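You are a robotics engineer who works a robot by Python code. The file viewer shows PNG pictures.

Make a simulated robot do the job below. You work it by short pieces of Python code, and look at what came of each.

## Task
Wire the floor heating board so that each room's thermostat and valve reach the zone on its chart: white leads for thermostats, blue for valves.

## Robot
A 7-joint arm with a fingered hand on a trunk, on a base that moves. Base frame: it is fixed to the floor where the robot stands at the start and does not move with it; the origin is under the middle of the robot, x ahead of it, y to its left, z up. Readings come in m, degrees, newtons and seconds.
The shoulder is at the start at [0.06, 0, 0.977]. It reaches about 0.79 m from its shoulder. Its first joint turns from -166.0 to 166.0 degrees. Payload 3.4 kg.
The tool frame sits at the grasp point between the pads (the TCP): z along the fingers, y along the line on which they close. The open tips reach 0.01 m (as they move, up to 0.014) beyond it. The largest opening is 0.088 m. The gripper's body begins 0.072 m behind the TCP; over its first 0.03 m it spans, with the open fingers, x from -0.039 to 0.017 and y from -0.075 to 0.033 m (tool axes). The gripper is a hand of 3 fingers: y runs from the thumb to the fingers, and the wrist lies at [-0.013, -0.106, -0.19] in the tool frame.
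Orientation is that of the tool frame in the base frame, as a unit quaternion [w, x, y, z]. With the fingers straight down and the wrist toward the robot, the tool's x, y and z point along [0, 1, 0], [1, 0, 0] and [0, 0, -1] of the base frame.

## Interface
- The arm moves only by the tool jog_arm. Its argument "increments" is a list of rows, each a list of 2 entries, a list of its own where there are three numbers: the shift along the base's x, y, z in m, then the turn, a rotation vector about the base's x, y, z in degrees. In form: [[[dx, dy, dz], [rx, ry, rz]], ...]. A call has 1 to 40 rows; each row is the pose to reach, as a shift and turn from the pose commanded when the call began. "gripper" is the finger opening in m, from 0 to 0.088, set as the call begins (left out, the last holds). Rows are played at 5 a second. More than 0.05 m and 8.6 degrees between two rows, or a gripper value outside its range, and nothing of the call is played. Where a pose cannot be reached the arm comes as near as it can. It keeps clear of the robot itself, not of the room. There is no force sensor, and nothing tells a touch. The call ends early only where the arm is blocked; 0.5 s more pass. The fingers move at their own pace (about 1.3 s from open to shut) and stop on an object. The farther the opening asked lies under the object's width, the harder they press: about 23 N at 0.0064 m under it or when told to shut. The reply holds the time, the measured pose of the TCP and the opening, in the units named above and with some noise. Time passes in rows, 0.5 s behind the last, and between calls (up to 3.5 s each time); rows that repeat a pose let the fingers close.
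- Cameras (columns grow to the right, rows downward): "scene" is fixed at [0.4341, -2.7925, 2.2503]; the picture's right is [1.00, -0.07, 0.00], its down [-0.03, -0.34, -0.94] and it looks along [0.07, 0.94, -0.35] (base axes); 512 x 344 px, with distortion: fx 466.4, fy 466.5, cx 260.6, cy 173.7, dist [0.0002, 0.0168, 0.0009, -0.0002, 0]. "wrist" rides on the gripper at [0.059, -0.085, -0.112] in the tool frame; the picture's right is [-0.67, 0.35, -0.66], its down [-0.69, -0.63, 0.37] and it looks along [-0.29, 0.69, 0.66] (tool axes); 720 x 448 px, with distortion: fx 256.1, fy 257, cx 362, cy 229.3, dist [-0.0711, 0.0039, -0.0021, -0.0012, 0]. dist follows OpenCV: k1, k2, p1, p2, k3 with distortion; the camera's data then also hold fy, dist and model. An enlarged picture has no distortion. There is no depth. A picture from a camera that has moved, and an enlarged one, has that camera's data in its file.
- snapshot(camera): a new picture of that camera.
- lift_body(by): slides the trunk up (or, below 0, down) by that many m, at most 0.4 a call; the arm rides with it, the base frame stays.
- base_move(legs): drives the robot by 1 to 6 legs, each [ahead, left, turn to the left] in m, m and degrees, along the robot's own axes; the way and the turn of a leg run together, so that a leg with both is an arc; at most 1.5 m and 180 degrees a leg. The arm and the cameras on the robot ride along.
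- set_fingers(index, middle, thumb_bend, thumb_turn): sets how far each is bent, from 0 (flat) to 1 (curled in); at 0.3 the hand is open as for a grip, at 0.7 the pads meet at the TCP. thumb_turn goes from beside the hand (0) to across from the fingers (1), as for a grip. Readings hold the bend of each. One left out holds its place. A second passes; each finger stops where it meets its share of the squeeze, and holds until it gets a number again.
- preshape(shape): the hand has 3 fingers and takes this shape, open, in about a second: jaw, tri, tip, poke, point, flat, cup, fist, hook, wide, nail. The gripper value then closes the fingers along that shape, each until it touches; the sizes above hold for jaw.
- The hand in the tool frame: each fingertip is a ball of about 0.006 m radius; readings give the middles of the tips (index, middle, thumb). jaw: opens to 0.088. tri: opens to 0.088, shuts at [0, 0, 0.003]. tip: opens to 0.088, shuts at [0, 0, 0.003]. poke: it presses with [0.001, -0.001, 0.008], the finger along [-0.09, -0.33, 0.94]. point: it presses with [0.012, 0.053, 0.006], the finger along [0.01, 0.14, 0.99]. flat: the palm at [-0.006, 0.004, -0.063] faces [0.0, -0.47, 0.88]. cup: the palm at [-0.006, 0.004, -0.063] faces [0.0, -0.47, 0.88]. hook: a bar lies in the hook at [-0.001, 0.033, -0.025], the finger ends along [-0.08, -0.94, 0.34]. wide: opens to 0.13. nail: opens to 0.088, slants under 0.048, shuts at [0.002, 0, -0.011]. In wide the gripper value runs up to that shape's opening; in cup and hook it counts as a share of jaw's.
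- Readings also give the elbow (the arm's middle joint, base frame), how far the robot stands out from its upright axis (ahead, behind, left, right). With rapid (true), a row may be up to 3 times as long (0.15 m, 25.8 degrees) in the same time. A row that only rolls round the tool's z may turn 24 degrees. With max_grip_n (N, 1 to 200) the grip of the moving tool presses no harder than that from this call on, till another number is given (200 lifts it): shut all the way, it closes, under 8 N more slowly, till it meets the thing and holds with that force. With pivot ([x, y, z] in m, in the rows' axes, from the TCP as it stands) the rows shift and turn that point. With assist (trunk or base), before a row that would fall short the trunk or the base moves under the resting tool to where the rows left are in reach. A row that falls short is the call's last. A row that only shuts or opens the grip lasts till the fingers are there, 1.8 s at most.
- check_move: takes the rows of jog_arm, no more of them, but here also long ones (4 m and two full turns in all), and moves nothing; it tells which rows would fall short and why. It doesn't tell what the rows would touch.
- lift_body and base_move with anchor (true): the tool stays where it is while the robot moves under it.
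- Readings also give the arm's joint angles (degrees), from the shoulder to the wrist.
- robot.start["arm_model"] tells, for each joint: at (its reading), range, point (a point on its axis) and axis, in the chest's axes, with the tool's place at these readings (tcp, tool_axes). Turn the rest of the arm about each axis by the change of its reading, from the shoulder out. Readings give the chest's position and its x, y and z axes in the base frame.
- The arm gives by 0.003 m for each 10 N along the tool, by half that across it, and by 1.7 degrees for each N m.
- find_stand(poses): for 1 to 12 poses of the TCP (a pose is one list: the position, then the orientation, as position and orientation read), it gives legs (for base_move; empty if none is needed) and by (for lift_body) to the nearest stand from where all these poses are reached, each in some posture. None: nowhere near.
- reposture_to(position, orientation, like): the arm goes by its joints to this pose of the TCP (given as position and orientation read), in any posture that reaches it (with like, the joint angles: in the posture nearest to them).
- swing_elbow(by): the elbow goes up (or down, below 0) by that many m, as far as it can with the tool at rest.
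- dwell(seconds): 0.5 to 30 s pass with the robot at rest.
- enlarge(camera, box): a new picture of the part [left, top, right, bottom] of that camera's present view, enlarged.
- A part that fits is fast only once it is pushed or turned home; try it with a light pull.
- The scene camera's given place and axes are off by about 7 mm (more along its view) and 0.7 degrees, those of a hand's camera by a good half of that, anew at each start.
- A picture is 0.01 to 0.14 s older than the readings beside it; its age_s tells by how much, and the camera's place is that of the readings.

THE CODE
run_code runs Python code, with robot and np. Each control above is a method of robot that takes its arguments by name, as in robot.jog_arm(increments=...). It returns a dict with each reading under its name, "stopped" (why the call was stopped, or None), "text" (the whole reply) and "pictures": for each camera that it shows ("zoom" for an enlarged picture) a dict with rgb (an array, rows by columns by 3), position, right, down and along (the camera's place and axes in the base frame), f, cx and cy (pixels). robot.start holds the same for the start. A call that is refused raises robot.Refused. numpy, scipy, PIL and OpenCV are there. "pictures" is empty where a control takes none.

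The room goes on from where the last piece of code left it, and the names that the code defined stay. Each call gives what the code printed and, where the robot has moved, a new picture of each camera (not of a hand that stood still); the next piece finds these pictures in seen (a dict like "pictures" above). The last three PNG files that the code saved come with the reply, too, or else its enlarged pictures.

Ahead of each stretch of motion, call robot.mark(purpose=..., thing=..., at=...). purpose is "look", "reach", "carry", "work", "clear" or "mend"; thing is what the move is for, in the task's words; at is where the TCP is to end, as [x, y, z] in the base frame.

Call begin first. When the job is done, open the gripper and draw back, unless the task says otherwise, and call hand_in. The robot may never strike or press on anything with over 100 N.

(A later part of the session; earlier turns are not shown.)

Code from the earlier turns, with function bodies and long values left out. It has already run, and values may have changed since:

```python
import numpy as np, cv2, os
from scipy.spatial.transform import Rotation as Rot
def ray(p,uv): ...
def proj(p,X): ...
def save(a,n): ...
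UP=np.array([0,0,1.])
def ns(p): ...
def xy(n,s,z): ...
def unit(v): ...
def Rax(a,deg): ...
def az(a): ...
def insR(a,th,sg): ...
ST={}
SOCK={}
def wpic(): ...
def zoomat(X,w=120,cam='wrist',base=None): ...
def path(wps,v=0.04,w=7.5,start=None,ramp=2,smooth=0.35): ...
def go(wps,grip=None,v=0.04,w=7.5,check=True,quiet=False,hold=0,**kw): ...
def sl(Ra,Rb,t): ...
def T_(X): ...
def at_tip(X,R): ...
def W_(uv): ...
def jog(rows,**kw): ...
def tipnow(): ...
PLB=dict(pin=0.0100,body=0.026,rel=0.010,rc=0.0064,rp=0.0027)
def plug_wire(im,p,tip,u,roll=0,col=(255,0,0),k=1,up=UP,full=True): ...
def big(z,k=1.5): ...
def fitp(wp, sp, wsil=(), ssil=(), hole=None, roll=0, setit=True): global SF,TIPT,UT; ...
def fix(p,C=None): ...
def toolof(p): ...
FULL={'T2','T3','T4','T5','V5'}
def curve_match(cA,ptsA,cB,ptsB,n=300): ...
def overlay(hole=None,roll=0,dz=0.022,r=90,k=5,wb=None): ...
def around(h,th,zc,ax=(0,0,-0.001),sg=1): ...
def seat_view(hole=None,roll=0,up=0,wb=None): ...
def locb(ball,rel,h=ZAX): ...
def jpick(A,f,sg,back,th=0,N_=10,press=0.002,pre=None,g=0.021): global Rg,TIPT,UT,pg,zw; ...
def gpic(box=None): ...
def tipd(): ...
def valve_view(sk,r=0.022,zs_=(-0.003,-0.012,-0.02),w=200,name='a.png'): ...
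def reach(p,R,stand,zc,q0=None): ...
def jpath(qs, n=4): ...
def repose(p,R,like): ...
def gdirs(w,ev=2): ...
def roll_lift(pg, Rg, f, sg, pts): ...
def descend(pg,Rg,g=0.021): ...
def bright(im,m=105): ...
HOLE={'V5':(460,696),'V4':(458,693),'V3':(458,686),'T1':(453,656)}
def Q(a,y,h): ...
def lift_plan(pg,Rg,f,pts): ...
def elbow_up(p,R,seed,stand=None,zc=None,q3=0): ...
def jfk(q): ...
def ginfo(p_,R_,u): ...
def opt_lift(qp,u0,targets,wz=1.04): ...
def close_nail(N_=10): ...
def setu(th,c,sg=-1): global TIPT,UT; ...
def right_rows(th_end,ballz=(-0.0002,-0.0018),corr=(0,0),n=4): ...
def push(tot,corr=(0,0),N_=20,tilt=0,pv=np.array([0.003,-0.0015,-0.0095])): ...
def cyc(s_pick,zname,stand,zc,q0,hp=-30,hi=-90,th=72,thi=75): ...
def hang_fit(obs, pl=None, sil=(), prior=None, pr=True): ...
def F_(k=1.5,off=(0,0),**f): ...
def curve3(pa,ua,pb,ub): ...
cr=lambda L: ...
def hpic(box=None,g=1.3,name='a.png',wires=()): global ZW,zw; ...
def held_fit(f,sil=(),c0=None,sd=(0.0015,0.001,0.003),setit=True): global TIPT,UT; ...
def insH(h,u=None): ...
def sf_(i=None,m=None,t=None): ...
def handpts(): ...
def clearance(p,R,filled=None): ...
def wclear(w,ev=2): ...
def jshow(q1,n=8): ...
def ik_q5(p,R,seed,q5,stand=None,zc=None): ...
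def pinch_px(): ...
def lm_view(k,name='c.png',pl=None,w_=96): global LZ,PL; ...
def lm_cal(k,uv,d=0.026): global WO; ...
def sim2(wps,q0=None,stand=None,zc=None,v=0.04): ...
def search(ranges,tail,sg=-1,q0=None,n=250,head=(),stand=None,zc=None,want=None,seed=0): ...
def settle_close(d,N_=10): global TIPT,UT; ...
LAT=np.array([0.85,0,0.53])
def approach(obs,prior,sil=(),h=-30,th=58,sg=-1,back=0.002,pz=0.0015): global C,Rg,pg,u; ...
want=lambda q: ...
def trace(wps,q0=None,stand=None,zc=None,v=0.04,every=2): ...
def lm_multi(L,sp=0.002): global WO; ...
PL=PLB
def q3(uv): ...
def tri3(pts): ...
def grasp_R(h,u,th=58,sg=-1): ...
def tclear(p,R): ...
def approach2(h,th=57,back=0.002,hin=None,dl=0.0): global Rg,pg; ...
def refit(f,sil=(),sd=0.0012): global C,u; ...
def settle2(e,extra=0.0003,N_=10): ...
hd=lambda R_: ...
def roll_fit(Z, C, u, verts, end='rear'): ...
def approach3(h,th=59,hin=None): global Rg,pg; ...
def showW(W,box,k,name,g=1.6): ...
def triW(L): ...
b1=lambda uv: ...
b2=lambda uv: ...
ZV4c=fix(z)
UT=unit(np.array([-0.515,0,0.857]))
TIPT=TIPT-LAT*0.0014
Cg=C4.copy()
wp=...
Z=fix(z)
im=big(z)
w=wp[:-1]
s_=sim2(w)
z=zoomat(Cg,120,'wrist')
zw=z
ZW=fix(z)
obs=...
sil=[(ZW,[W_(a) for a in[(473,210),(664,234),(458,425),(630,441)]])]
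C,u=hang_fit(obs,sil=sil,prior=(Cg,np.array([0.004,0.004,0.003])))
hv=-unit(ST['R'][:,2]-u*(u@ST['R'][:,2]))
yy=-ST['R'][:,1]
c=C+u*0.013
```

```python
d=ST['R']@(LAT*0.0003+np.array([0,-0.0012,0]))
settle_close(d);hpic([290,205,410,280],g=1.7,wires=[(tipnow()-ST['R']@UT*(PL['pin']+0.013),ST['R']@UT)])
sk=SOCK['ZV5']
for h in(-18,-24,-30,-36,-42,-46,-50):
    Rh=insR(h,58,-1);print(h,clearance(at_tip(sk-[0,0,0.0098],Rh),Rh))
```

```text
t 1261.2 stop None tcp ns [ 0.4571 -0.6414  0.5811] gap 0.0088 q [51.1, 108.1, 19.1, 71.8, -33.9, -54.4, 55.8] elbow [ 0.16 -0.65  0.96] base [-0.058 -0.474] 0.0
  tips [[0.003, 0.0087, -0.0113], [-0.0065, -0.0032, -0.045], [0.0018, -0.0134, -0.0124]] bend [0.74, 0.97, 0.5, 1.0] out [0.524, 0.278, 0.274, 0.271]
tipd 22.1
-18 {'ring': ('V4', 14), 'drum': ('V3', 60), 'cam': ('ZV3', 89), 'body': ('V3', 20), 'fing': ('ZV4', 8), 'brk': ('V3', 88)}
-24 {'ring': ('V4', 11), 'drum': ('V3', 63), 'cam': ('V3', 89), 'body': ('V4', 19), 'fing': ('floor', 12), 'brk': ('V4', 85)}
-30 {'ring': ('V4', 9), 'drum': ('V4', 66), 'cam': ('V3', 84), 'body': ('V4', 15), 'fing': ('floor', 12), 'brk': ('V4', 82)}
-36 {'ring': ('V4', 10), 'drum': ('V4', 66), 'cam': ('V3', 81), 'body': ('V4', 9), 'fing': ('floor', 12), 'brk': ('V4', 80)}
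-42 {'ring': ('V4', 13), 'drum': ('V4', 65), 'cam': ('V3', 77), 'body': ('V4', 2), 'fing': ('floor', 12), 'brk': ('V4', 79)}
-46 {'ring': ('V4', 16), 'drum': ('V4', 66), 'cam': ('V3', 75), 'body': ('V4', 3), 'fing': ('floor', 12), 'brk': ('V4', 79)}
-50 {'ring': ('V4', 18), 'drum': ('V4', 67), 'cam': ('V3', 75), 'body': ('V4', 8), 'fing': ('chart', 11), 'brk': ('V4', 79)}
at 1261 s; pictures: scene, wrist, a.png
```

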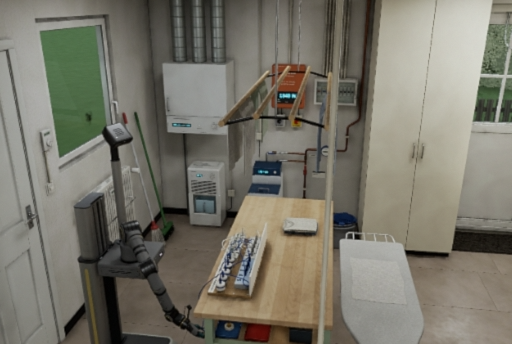

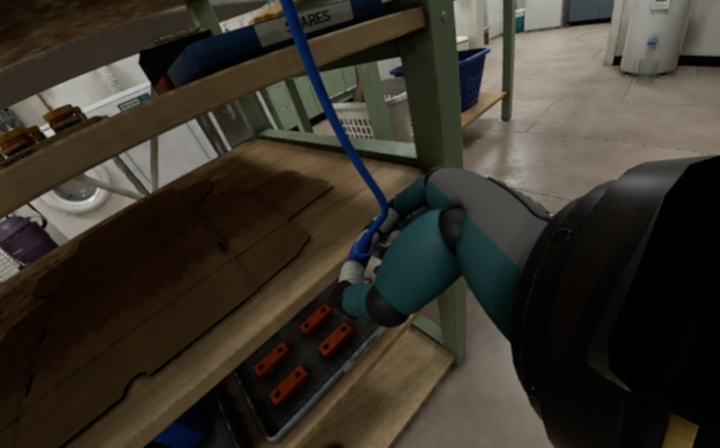

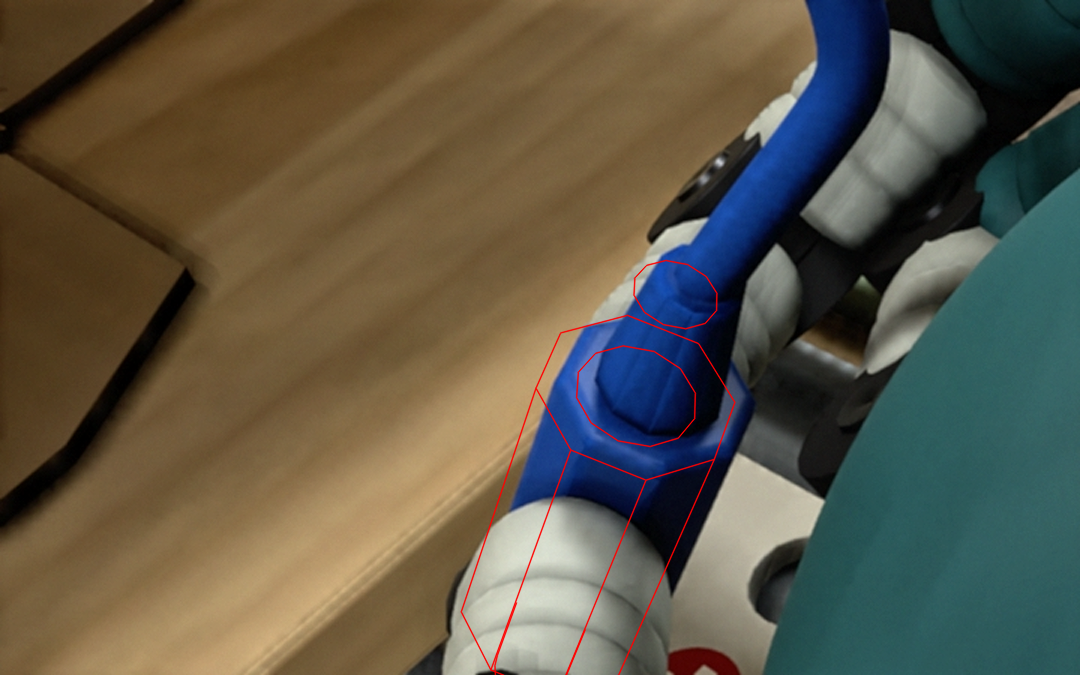

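```python
TIPT=TIPT-LAT*0.001
Rh=insR(-24,58,-1);ph=at_tip(sk+[0,0,0.008],Rh)
head=[(ST['p']+az(-25)*0.04+[0,0,0.04],sl(ST['R'],insR(-25,55,-1),0.25))]
wp,r=search([[(0.36,0.38),(-0.73,-0.66),(0.78,0.88),(-45,0),(50,75)],[(0.39,0.415),(-0.72,-0.64),(1.03,1.08),(-45,0),(55,75)],[(0.53,0.56),(-0.68,-0.63),(1.12,1.135),(-35,-20),(55,65)]],[(ph+xy(-0.03,0,0.09),Rh),(ph,Rh)],head=head,n=300,want=lambda q:300*(q[1]<0))
trace(wp[:-2],every=3)
assert r['jump']<20 and r['margin']>=4
robot.mark(purpose='carry',thing='blue lead of the KITCHEN valve',at=ph.tolist())
go(wp[:-2],v=0.04,grip=0.0,max_grip_n=9);print(tipd())
sk0=sk;sk=tipnow().copy();overlay(None,wb=[290,205,410,280],dz=0.018);sk=sk0
z=zoomat(xy(0.55,-0.65,1.02),100,'scene');save(big(z),'c.png')
```

```text
[[0.38, -0.73, 0.794, -38.241, 63.524], [0.412, -0.697, 1.049, -26.911, 75.0], [0.555, -0.65, 1.128, -20.0, 57.337]] {'q': [16.0, 52.0, 6.0, 63.0, -45.0, 25.0, 97.0], 'err': np.float64(0.0), 'margin': 10, 'jump': 11, 'travel': 562}
0 [ 0.447 -0.645  0.59 ] [52.0, 105.0, 18.0, 77.0, -33.0, -55.0, 54.0] elb [ 0.16 -0.66  0.98] wr [ 0.25 -0.63  0.68] hand-table 157
3 [ 0.401 -0.682  0.67 ] [57.0, 78.0, 14.0, 105.0, -27.0, -51.0, 44.0] elb [ 0.15 -0.69  1.1 ] wr [ 0.22 -0.66  0.8 ] hand-table 127
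6 [ 0.381 -0.728  0.772] [57.0, 49.0, 11.0, 117.0, -29.0, -30.0, 42.0] elb [ 0.13 -0.65  1.22] wr [ 0.23 -0.71  0.93] hand-table 63
9 [ 0.384 -0.724  0.886] [53.0, 24.0, 13.0, 125.0, -23.0, -10.0, 45.0] elb [ 0.09 -0.58  1.3 ] wr [ 0.25 -0.69  1.06] hand-table 62
12 [ 0.399 -0.708  0.998] [44.0, 7.0, 12.0, 120.0, -21.0, 14.0, 52.0] elb [ 0.05 -0.51  1.33] wr [ 0.29 -0.65  1.18] hand-table 146
15 [ 0.453 -0.681  1.089] [37.0, 5.0, 14.0, 105.0, -24.0, 31.0, 66.0] elb [ 0.05 -0.5   1.33] wr [ 0.33 -0.62  1.26] hand-table 223
18 [ 0.544 -0.653  1.125] [29.0, 17.0, 15.0, 86.0, -32.0, 35.0, 84.0] elb [ 0.1  -0.52  1.32] wr [ 0.4  -0.59  1.28] hand-table 254
19 [ 0.555 -0.65   1.128] [27.0, 19.0, 15.0, 84.0, -33.0, 36.0, 86.0] elb [ 0.11 -0.52  1.31] wr [ 0.41 -0.59  1.28] hand-table 257
t 1265.9 stop None tcp ns [ 0.555  -0.6479  1.1288] gap 0.0067 q [24.7, 18.4, 11.5, 84.3, -31.6, 35.1, 84.6] elbow [ 0.11 -0.51  1.32] base [-0.058 -0.474] 0.0
  tips [[0.0028, 0.0074, -0.0104], [-0.0075, -0.003, -0.0496], [0.0008, -0.0137, -0.0117]] bend [0.74, 1.0, 0.5, 1.0] out [0.623, 0.278, 0.274, 0.271]
  err mm [-0.4  1.7  1. ] deg [-0.35  0.    0.16] rows 20
21.1
sock in wrist pic [537.1517 690.5248] in scene pic [455.8761 657.4856]
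tip-sock [ 0.   0.1 -0.1] u [ 0.0483  0.0049 -0.9988]
at 1267 s; pictures: scene, wrist, a.png, b.png, c.png
```

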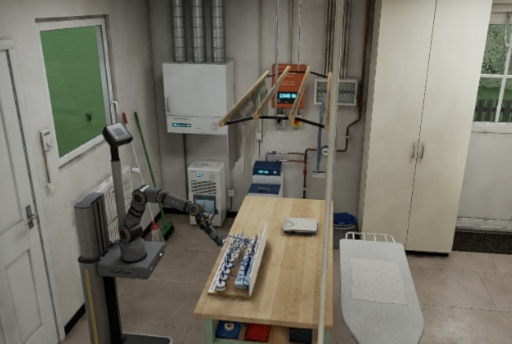

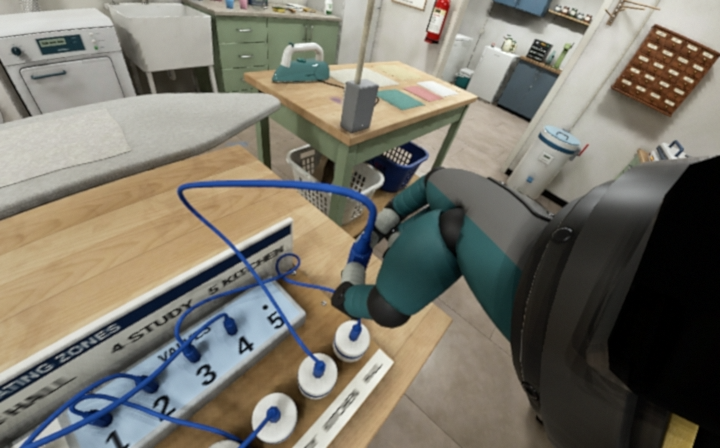

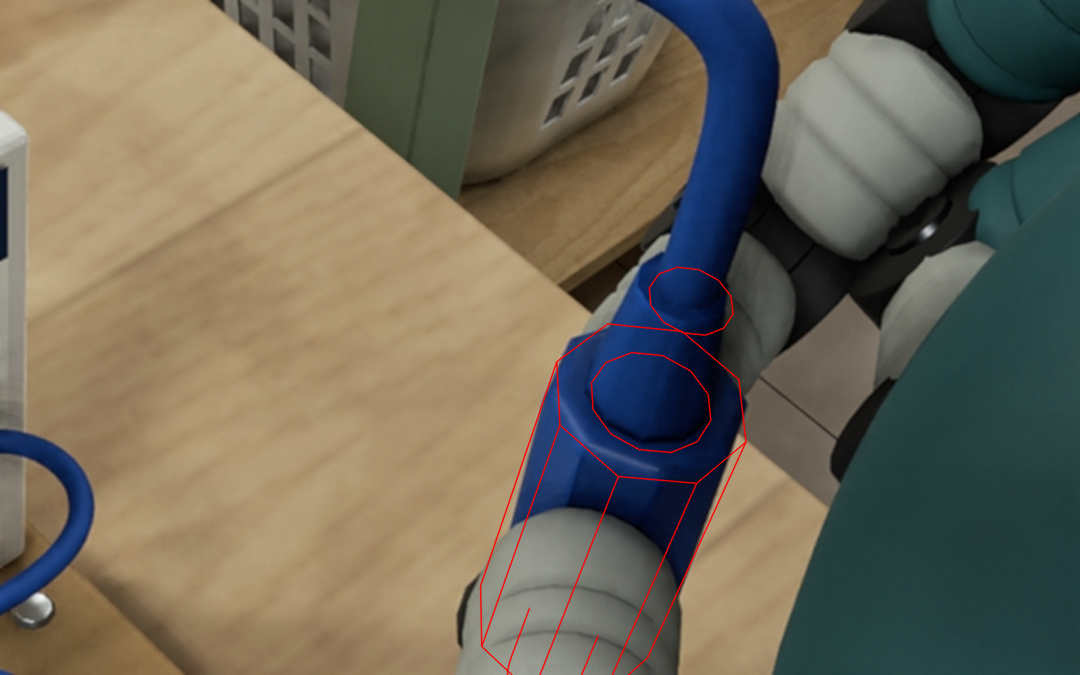

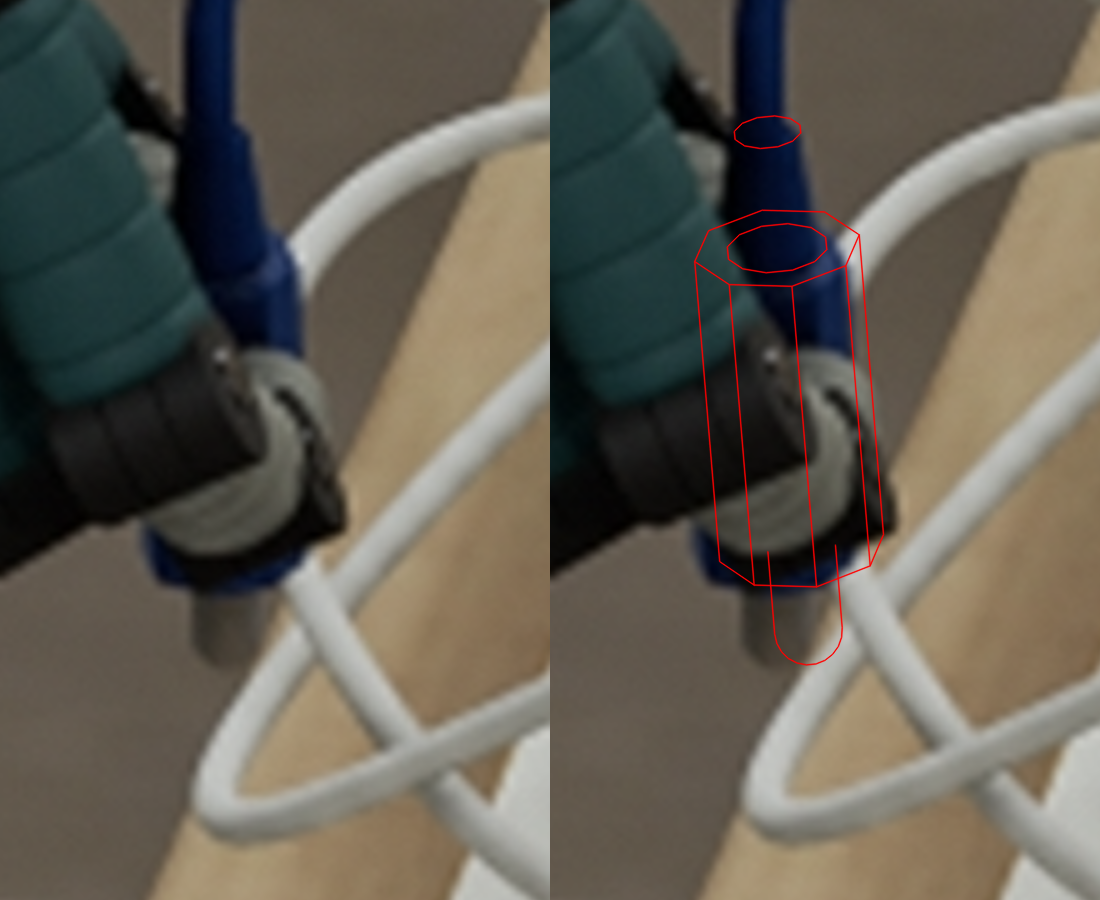

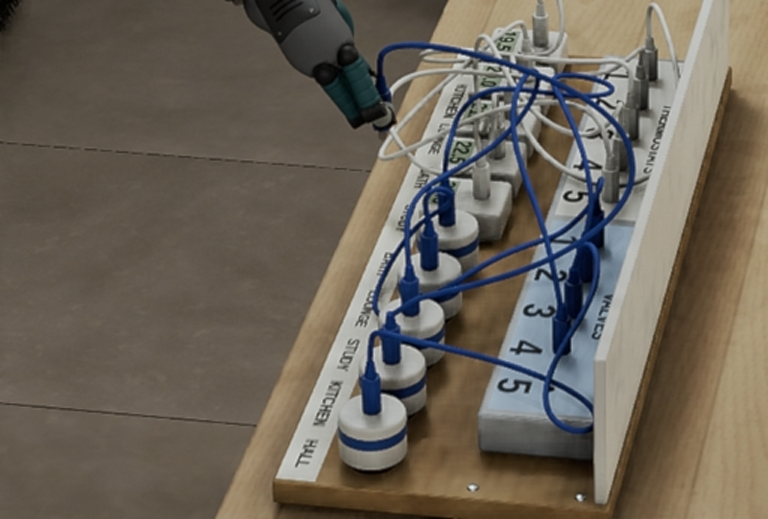

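```python
sk=tipnow().copy()
T,u=fitp(dict(rel=(682,286),rear=(651,392)),dict(ball=(428,634),front=(426,553),rear=(419,256),rel=(414,135)))
sk=SOCK['ZV5']
ZS=fix(z);WB5=fix(wpic())
ua=[(309,353),(290,325),(270,294),(250,267),(228,240),(200,216),(182,195),(190,185),(250,183),(310,186),(355,196)]
ub=[W_(a) for a in[(393,315),(430,296),(480,283),(540,262),(590,232),(625,195),(632,160),(615,120),(570,88),(520,64),(460,50),(410,45),(383,52)]]
print(curve3(WB5,ua,ZS,ub).round(3))
ua=[(183,318),(200,303),(230,293),(262,283),(290,272)]
ub=[W_(a) for a in[(592,245),(597,280),(580,320),(560,355),(549,385),(548,410),(562,428)]]
print(curve3(WB5,ua,ZS,ub).round(3))
for h in(-18,-22,-26,-30):
    Rh=insH(h);print(h,clearance(at_tip(sk-[0,0,0.0098],Rh),Rh))
```

```text
res [ 0.   1.5  1.4  1.1  2.4  0.  -0.1 -0.4  0.4 -1.6  2.3 -1.2  3.9]
u ns [-0.011  -0.0339 -0.9994] u tool [-0.5577  0.022   0.8298] th 56.1 tip tool [-13.9  -1.2  10.6] tip-sock [-2.2 -1.5  0.3] sd [0.27 0.89 0.28]
[[ 0.562 -0.63   0.981  0.   ]
 [ 0.542 -0.593  1.148  0.   ]
 [ 0.557 -0.594  1.152  0.   ]
 [ 0.573 -0.595  1.153  0.   ]
 [ 0.594 -0.596  1.152  0.   ]
 [ 0.622 -0.596  1.147  0.   ]
 [ 0.701 -0.608  1.102  0.   ]
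 [ 0.702 -0.617  1.108  0.   ]
 [ 0.612 -0.621  1.164  0.   ]
 [ 0.581 -0.637  1.175  0.   ]
 [ 0.56  -0.646  1.179  0.   ]]
[[ 0.673 -0.561  0.987  0.   ]
 [ 0.677 -0.581  0.987  0.   ]
 [ 0.675 -0.611  0.975  0.   ]
 [ 0.666 -0.647  0.968  0.   ]
 [ 0.662 -0.687  0.958  0.   ]]
-18 {'ring': ('V4', 12), 'drum': ('V3', 59), 'cam': ('ZV3', 90), 'body': ('V3', 21), 'fing': ('ZV4', 6), 'brk': ('V4', 88)}
-22 {'ring': ('V4', 10), 'drum': ('V3', 61), 'cam': ('V3', 90), 'body': ('V4', 20), 'fing': ('ZV4', 9), 'brk': ('V4', 85)}
-26 {'ring': ('V4', 9), 'drum': ('V3', 64), 'cam': ('V3', 88), 'body': ('V4', 17), 'fing': ('floor', 10), 'brk': ('V4', 83)}
-30 {'ring': ('V4', 9), 'drum': ('V4', 64), 'cam': ('V3', 85), 'body': ('V4', 14), 'fing': ('floor', 10), 'brk': ('V4', 82)}
at 1267 s; pictures: a.png, b.png
```

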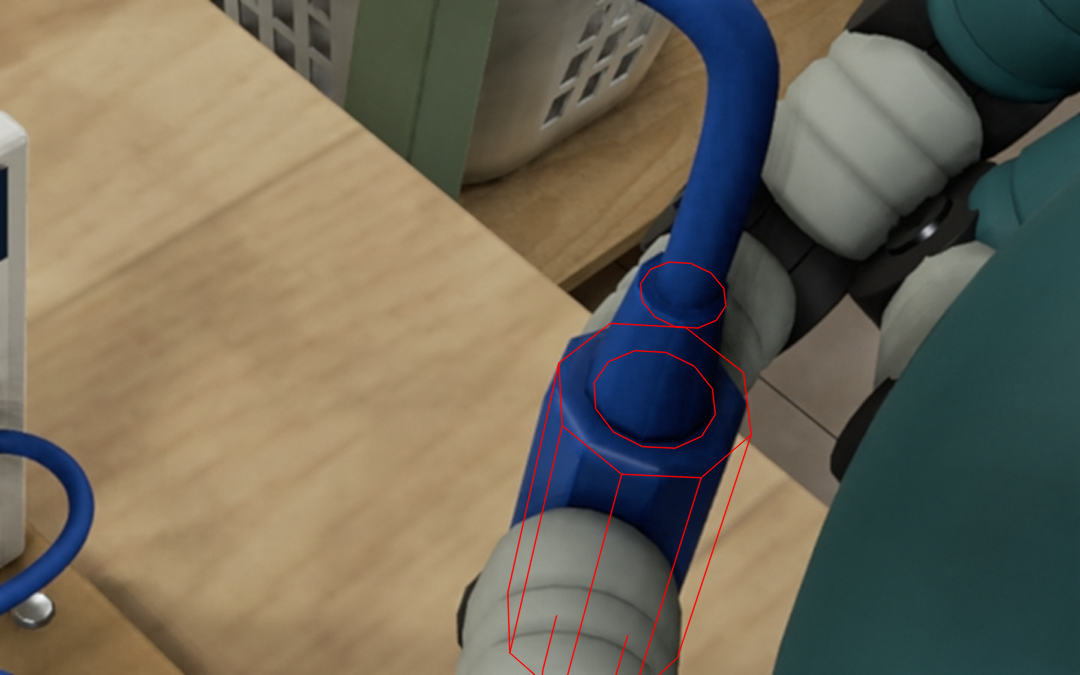

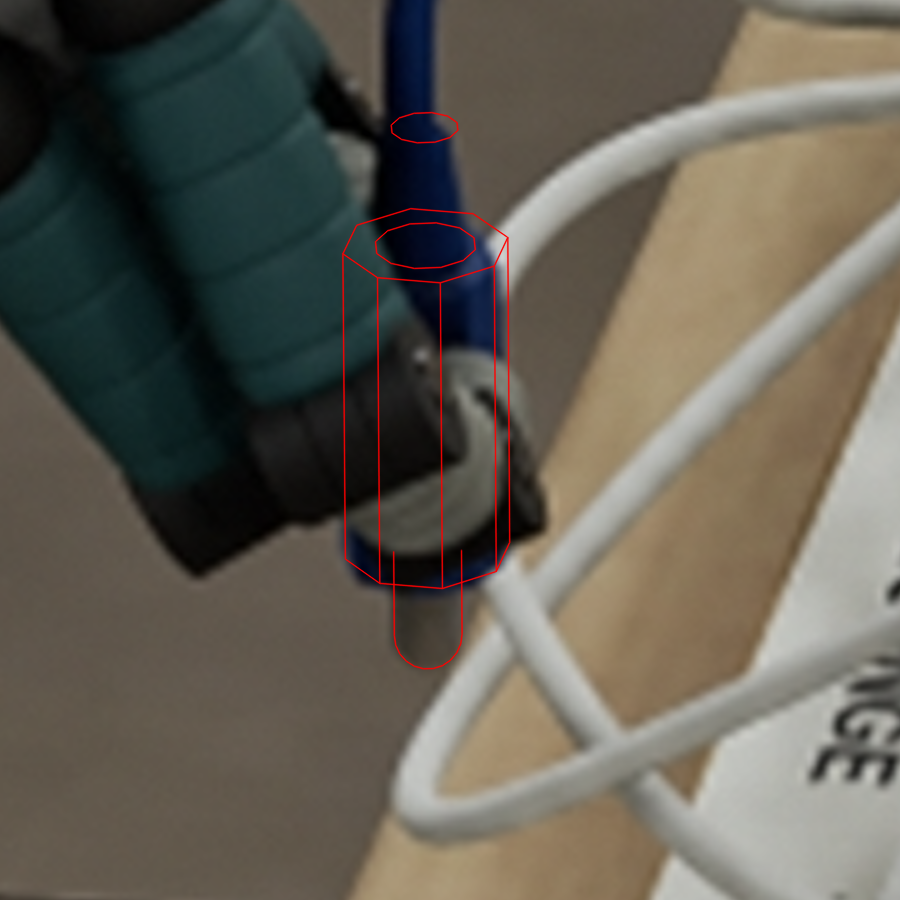

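```python
UT=unit(np.array([-0.535,0,0.845]));TIPT=np.array([-0.0128,-0.002,0.011])
Rh=insH(-22);R2=Rax(Rh[:,1],1.0)@Rh
Rh=R2 if R2[2,2]<Rh[2,2] else Rax(Rh[:,1],-1.0)@Rh
ph=at_tip(sk+[0,0,0.007],Rh);print(clearance(ph-[0,0,0.0168],Rh))
w=[(ph+xy(-0.035,-0.012,0.085),Rh),(ph+xy(-0.018,-0.008,0.03),Rh),(ph+xy(-0.014,-0.003,0.008),Rh),(ph,Rh)];s_=sim2(w);print(s_)
rows=path(w,v=0.028);mn=min(min(v[1] for v in clearance(ST['p']+r_[0],Rot.from_rotvec(np.radians(r_[1])).as_matrix()@ST['R']).values()) for r_ in rows);print(mn)
assert s_['jump']<20 and mn>=9
go(w,v=0.028);print(tipd())
overlay(None,wb=[290,205,410,280]);lm_view('ZV4');LZ4=LZ
```

```text
{'ring': ('V4', 13), 'drum': ('V3', 61), 'cam': ('ZV3', 89), 'body': ('V4', 23), 'fing': ('ZV4', 8), 'brk': ('V4', 88)}
{'q': [14.0, 53.0, 3.0, 61.0, -42.0, 27.0, 98.0], 'err': np.float64(0.0), 'margin': 59, 'jump': 7, 'travel': 118}
9
t 1269.1 stop None tcp ns [ 0.6595 -0.6392  0.9524] gap 0.0066 q [14.2, 53.2, 4.0, 61.3, -43.2, 26.4, 98.3] elbow [ 0.23 -0.52  1.21] base [-0.058 -0.474] 0.0
  tips [[0.0028, 0.0074, -0.0104], [-0.0075, -0.003, -0.0496], [0.0008, -0.0137, -0.0117]] bend [0.74, 1.0, 0.5, 1.0] out [0.728, 0.278, 0.274, 0.271]
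  err mm [-0.6 -0.6 -0.7] deg [ 0.15 -0.29 -0.13] rows 10
21.1
sock in wrist pic [528.7121 739.9596] in scene pic [451.3271 690.9982]
tip-sock [-0.6 -0.6  6.3] u [-0.0118 -0.0029 -0.9999]
mm per px 0.05957338944139881
at 1269 s; pictures: scene, wrist, a.png, b.png, c.png
```

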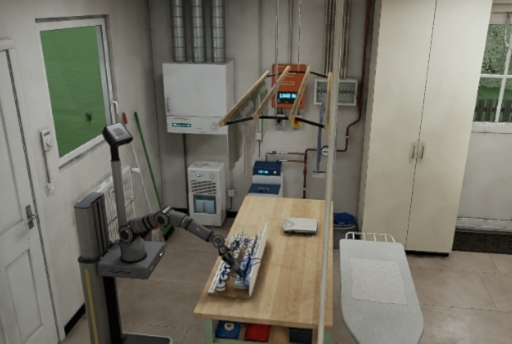

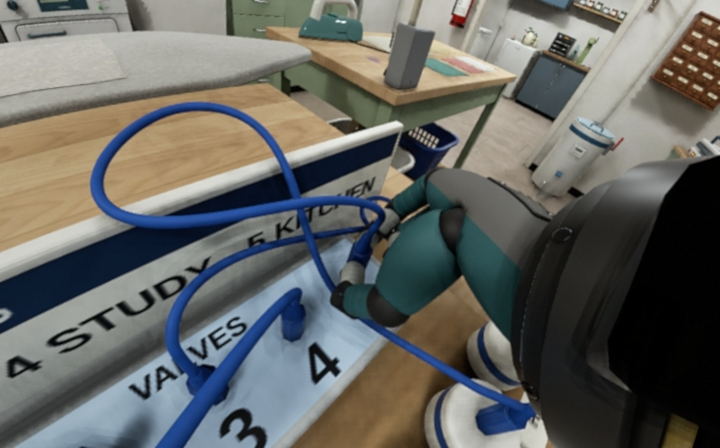

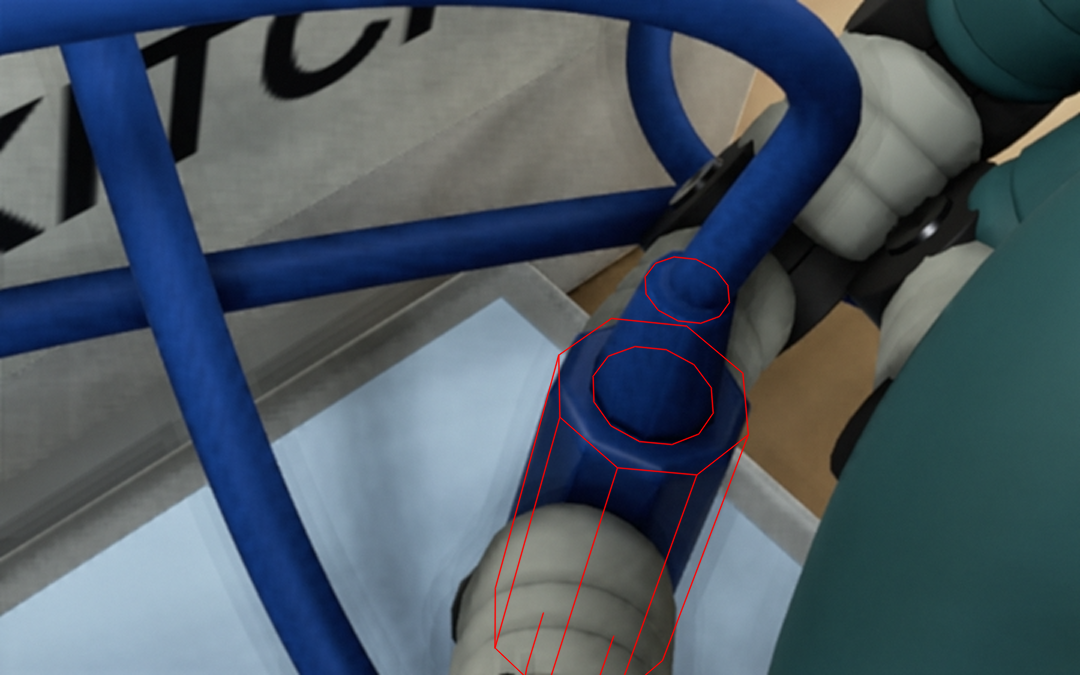

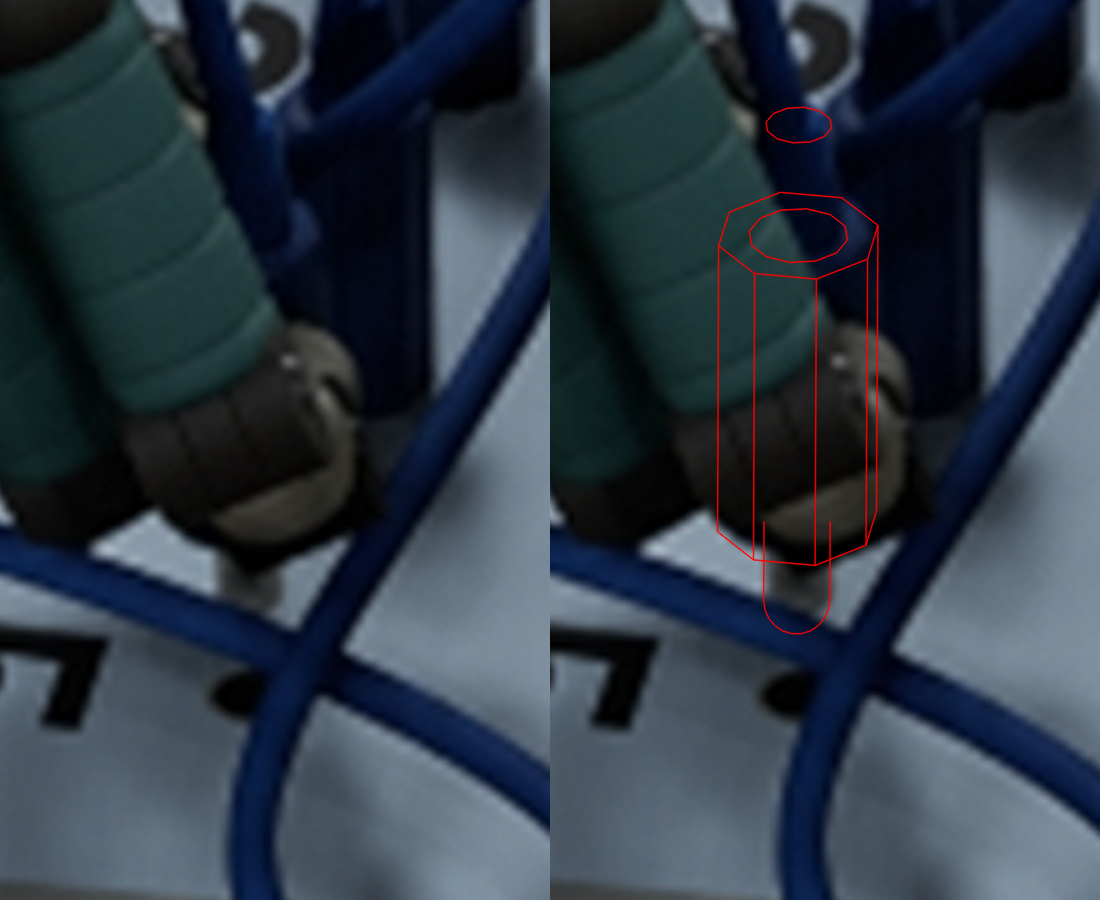

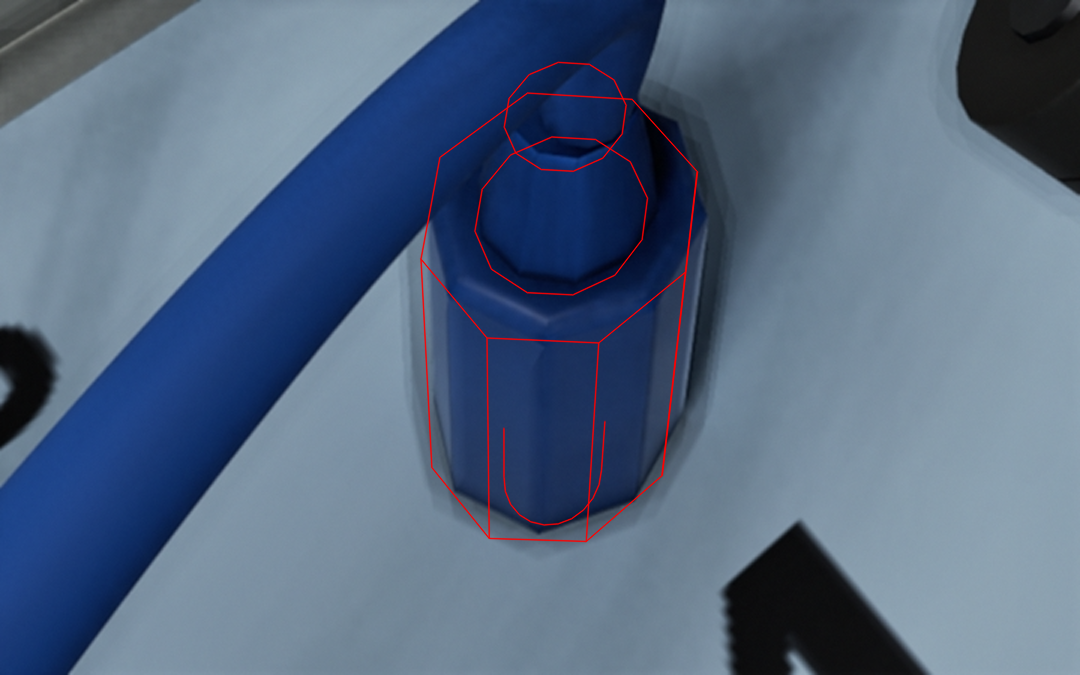

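```python
HOLE['ZV5']=(454,695)
lm_multi([(LZ4,'ZV4',(569,203),0.026)])
T,u=fitp(dict(rel=(690,284),rear=(655,390)),dict(ball=(448,594),rear=(443,234),rel=(443,125)),hole=HOLE['ZV5'])
```

```text
ZV4 [-0.14  0.51 -0.19]
WO += [-0.13  0.5  -0.19]
res [-0.   0.3  0.7  0.2  0.1  0.1 -0.2 -0.4  0.9 -0.6  0.7]
u ns [-0.0038  0.0033 -1.    ] u tool [-0.5267 -0.0028  0.85  ] th 58.2 tip tool [-12.4  -2.1  10.8] tip-sock [-0.5  0.1  6.5] sd [0.27 0.88 0.27]
at 1269 s; pictures: a.png, b.png
```

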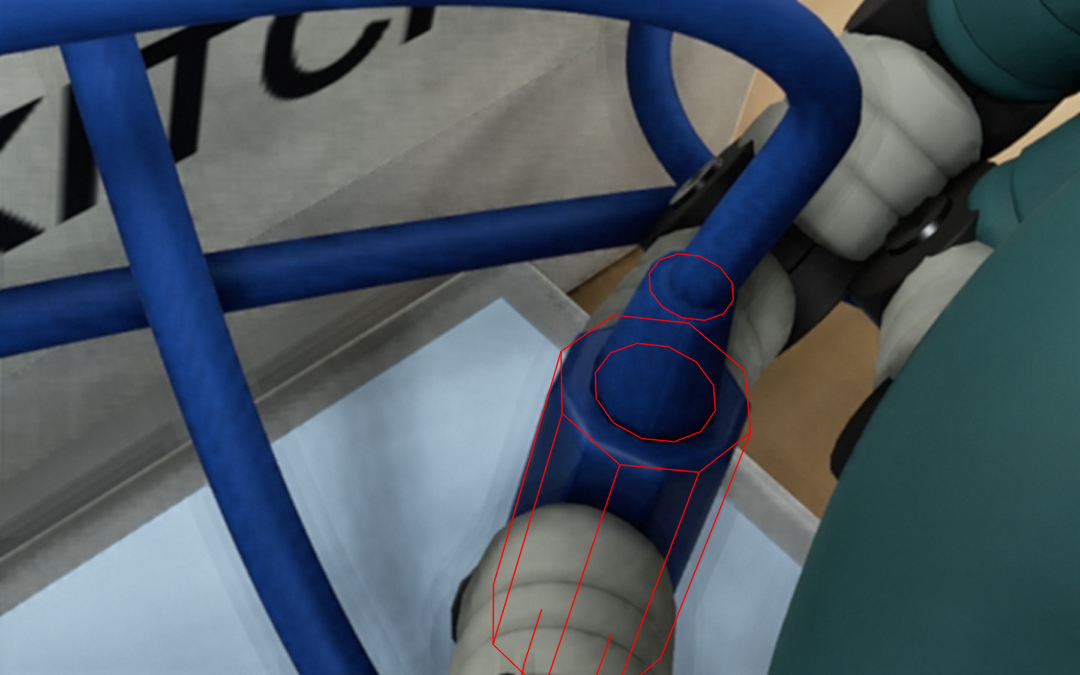

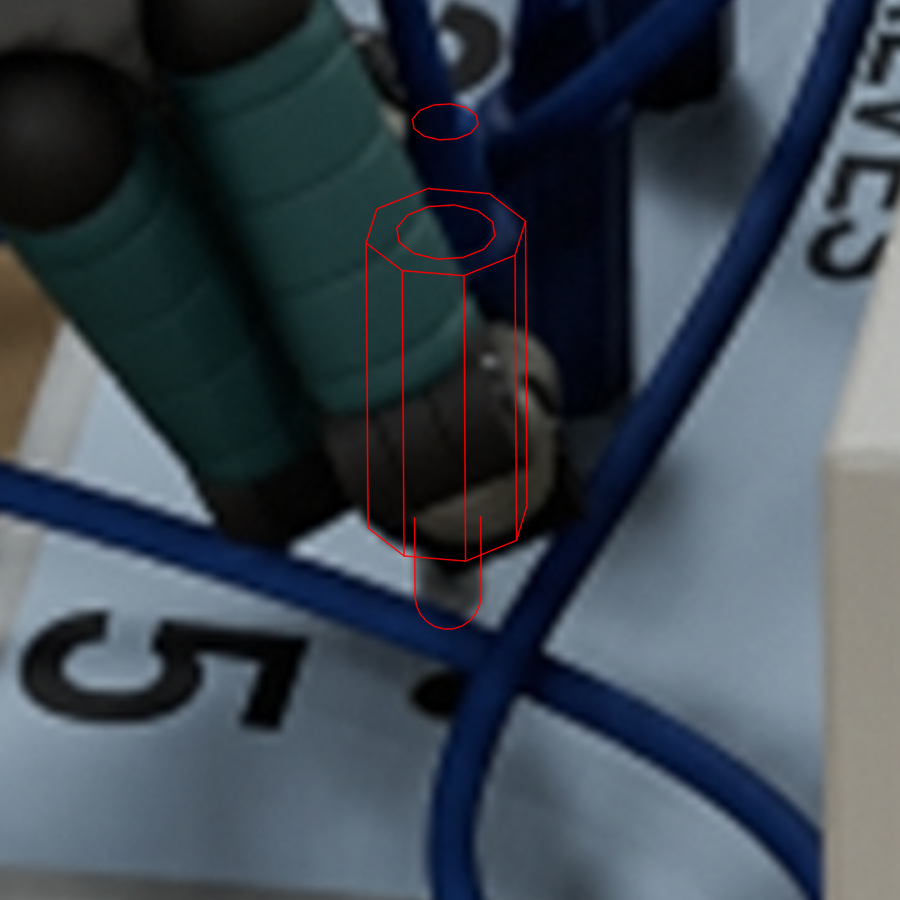

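```python
robot.mark(purpose='work',thing='blue lead of the KITCHEN valve into zone 5',at=(at_tip(sk-[0,0,0.0098],ST['R'])).tolist())
c=xy(0.1,0,0)*1e-3;p0=ST['p'].copy()
jog([c+[0,0,-0.0025],c+[0,0,-0.005],c+[0,0,-0.007],c+[0,0,-0.009],c+[0,0,-0.0108]])
print((ns(ST['p']-p0)*1e3).round(1),tipd())
seat_view(HOLE['ZV5'],up=0.0065,wb=[290,205,410,280])
```

```text
t 1270.3 stop None tcp ns [ 0.66   -0.6396  0.9443] gap 0.0071 q [13.9, 54.3, 3.2, 61.2, -43.4, 25.4, 99.1] elbow [ 0.23 -0.52  1.2 ] base [-0.058 -0.474] 0.0
  tips [[0.0028, 0.0074, -0.0104], [-0.0075, -0.003, -0.0496], [0.0008, -0.0137, -0.0117]] bend [0.74, 1.0, 0.5, 1.0] out [0.729, 0.278, 0.274, 0.271]
[ 0.6 -0.9 -7.9] 21.1
sock in wrist pic [548.7754 691.4654] in scene pic [451.3271 690.9982]
at 1270 s; pictures: scene, wrist, a.png, b.png
```

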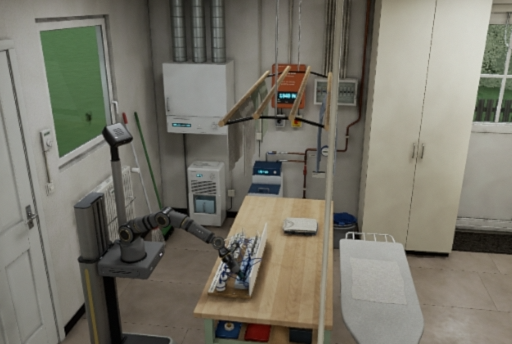

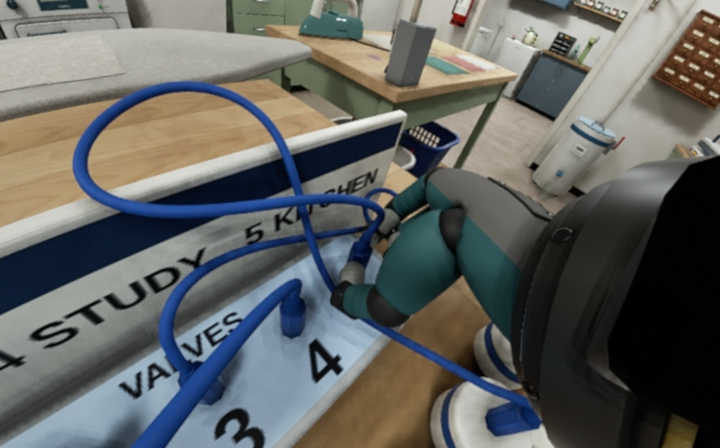

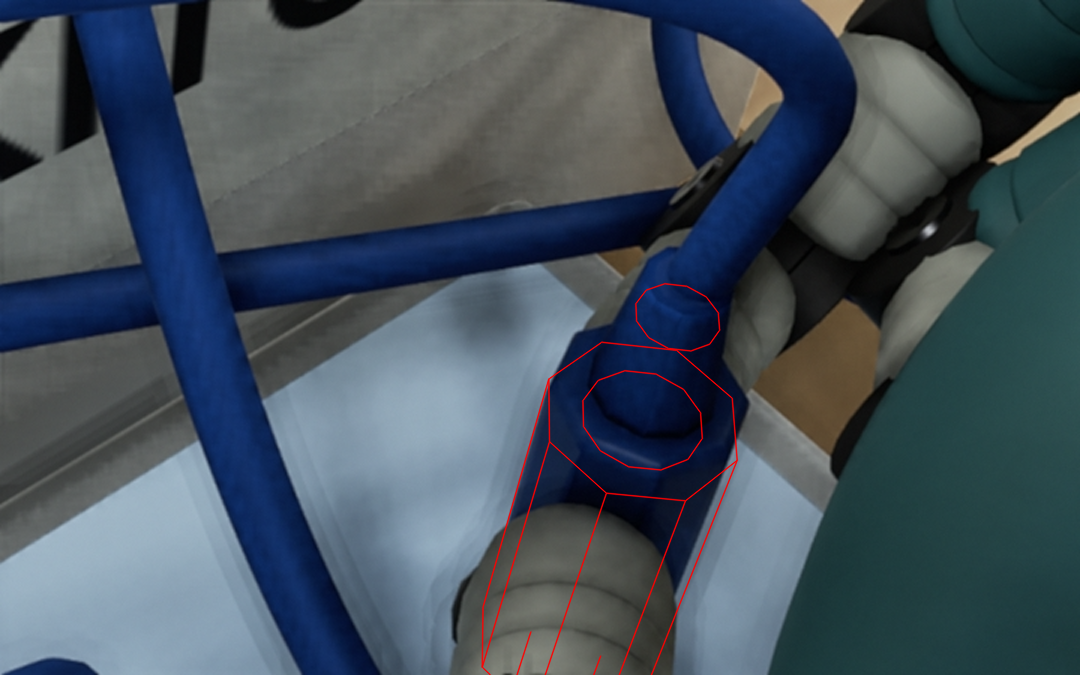

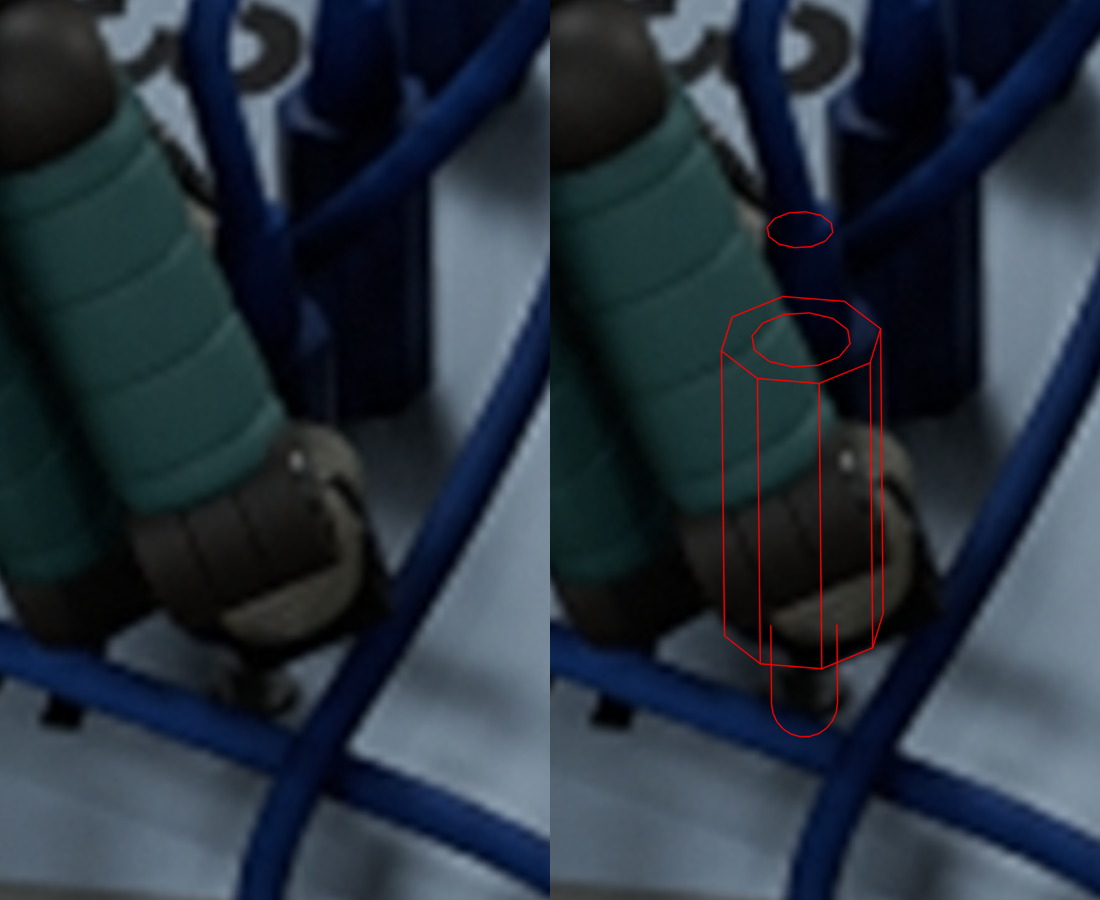

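```python
robot.mark(purpose='work',thing='blue KITCHEN valve lead plug into zone 5',at=(ST['p']+[0,0,-0.012]).tolist())
push(0.012,(0,0),16)
seat_view(HOLE['ZV5'],wb=[290,205,410,280])
```

```text
t 1271.5 stop None tcp ns [ 0.6601 -0.6396  0.9376] gap 0.0066 q [13.4, 54.9, 2.2, 61.3, -43.7, 24.2, 100.1] elbow [ 0.23 -0.53  1.2 ] base [-0.058 -0.474] 0.0
  tips [[0.0037, 0.0071, -0.0099], [-0.0075, -0.003, -0.0496], [0.0008, -0.0137, -0.0117]] bend [0.75, 1.0, 0.5, 1.0] out [0.73, 0.278, 0.274, 0.271]
moved [ 0.   0.1 -6.8]
sock in wrist pic [567.8132 641.5953] in scene pic [451.3271 690.9982]
at 1272 s; pictures: scene, wrist, a.png, b.png
```

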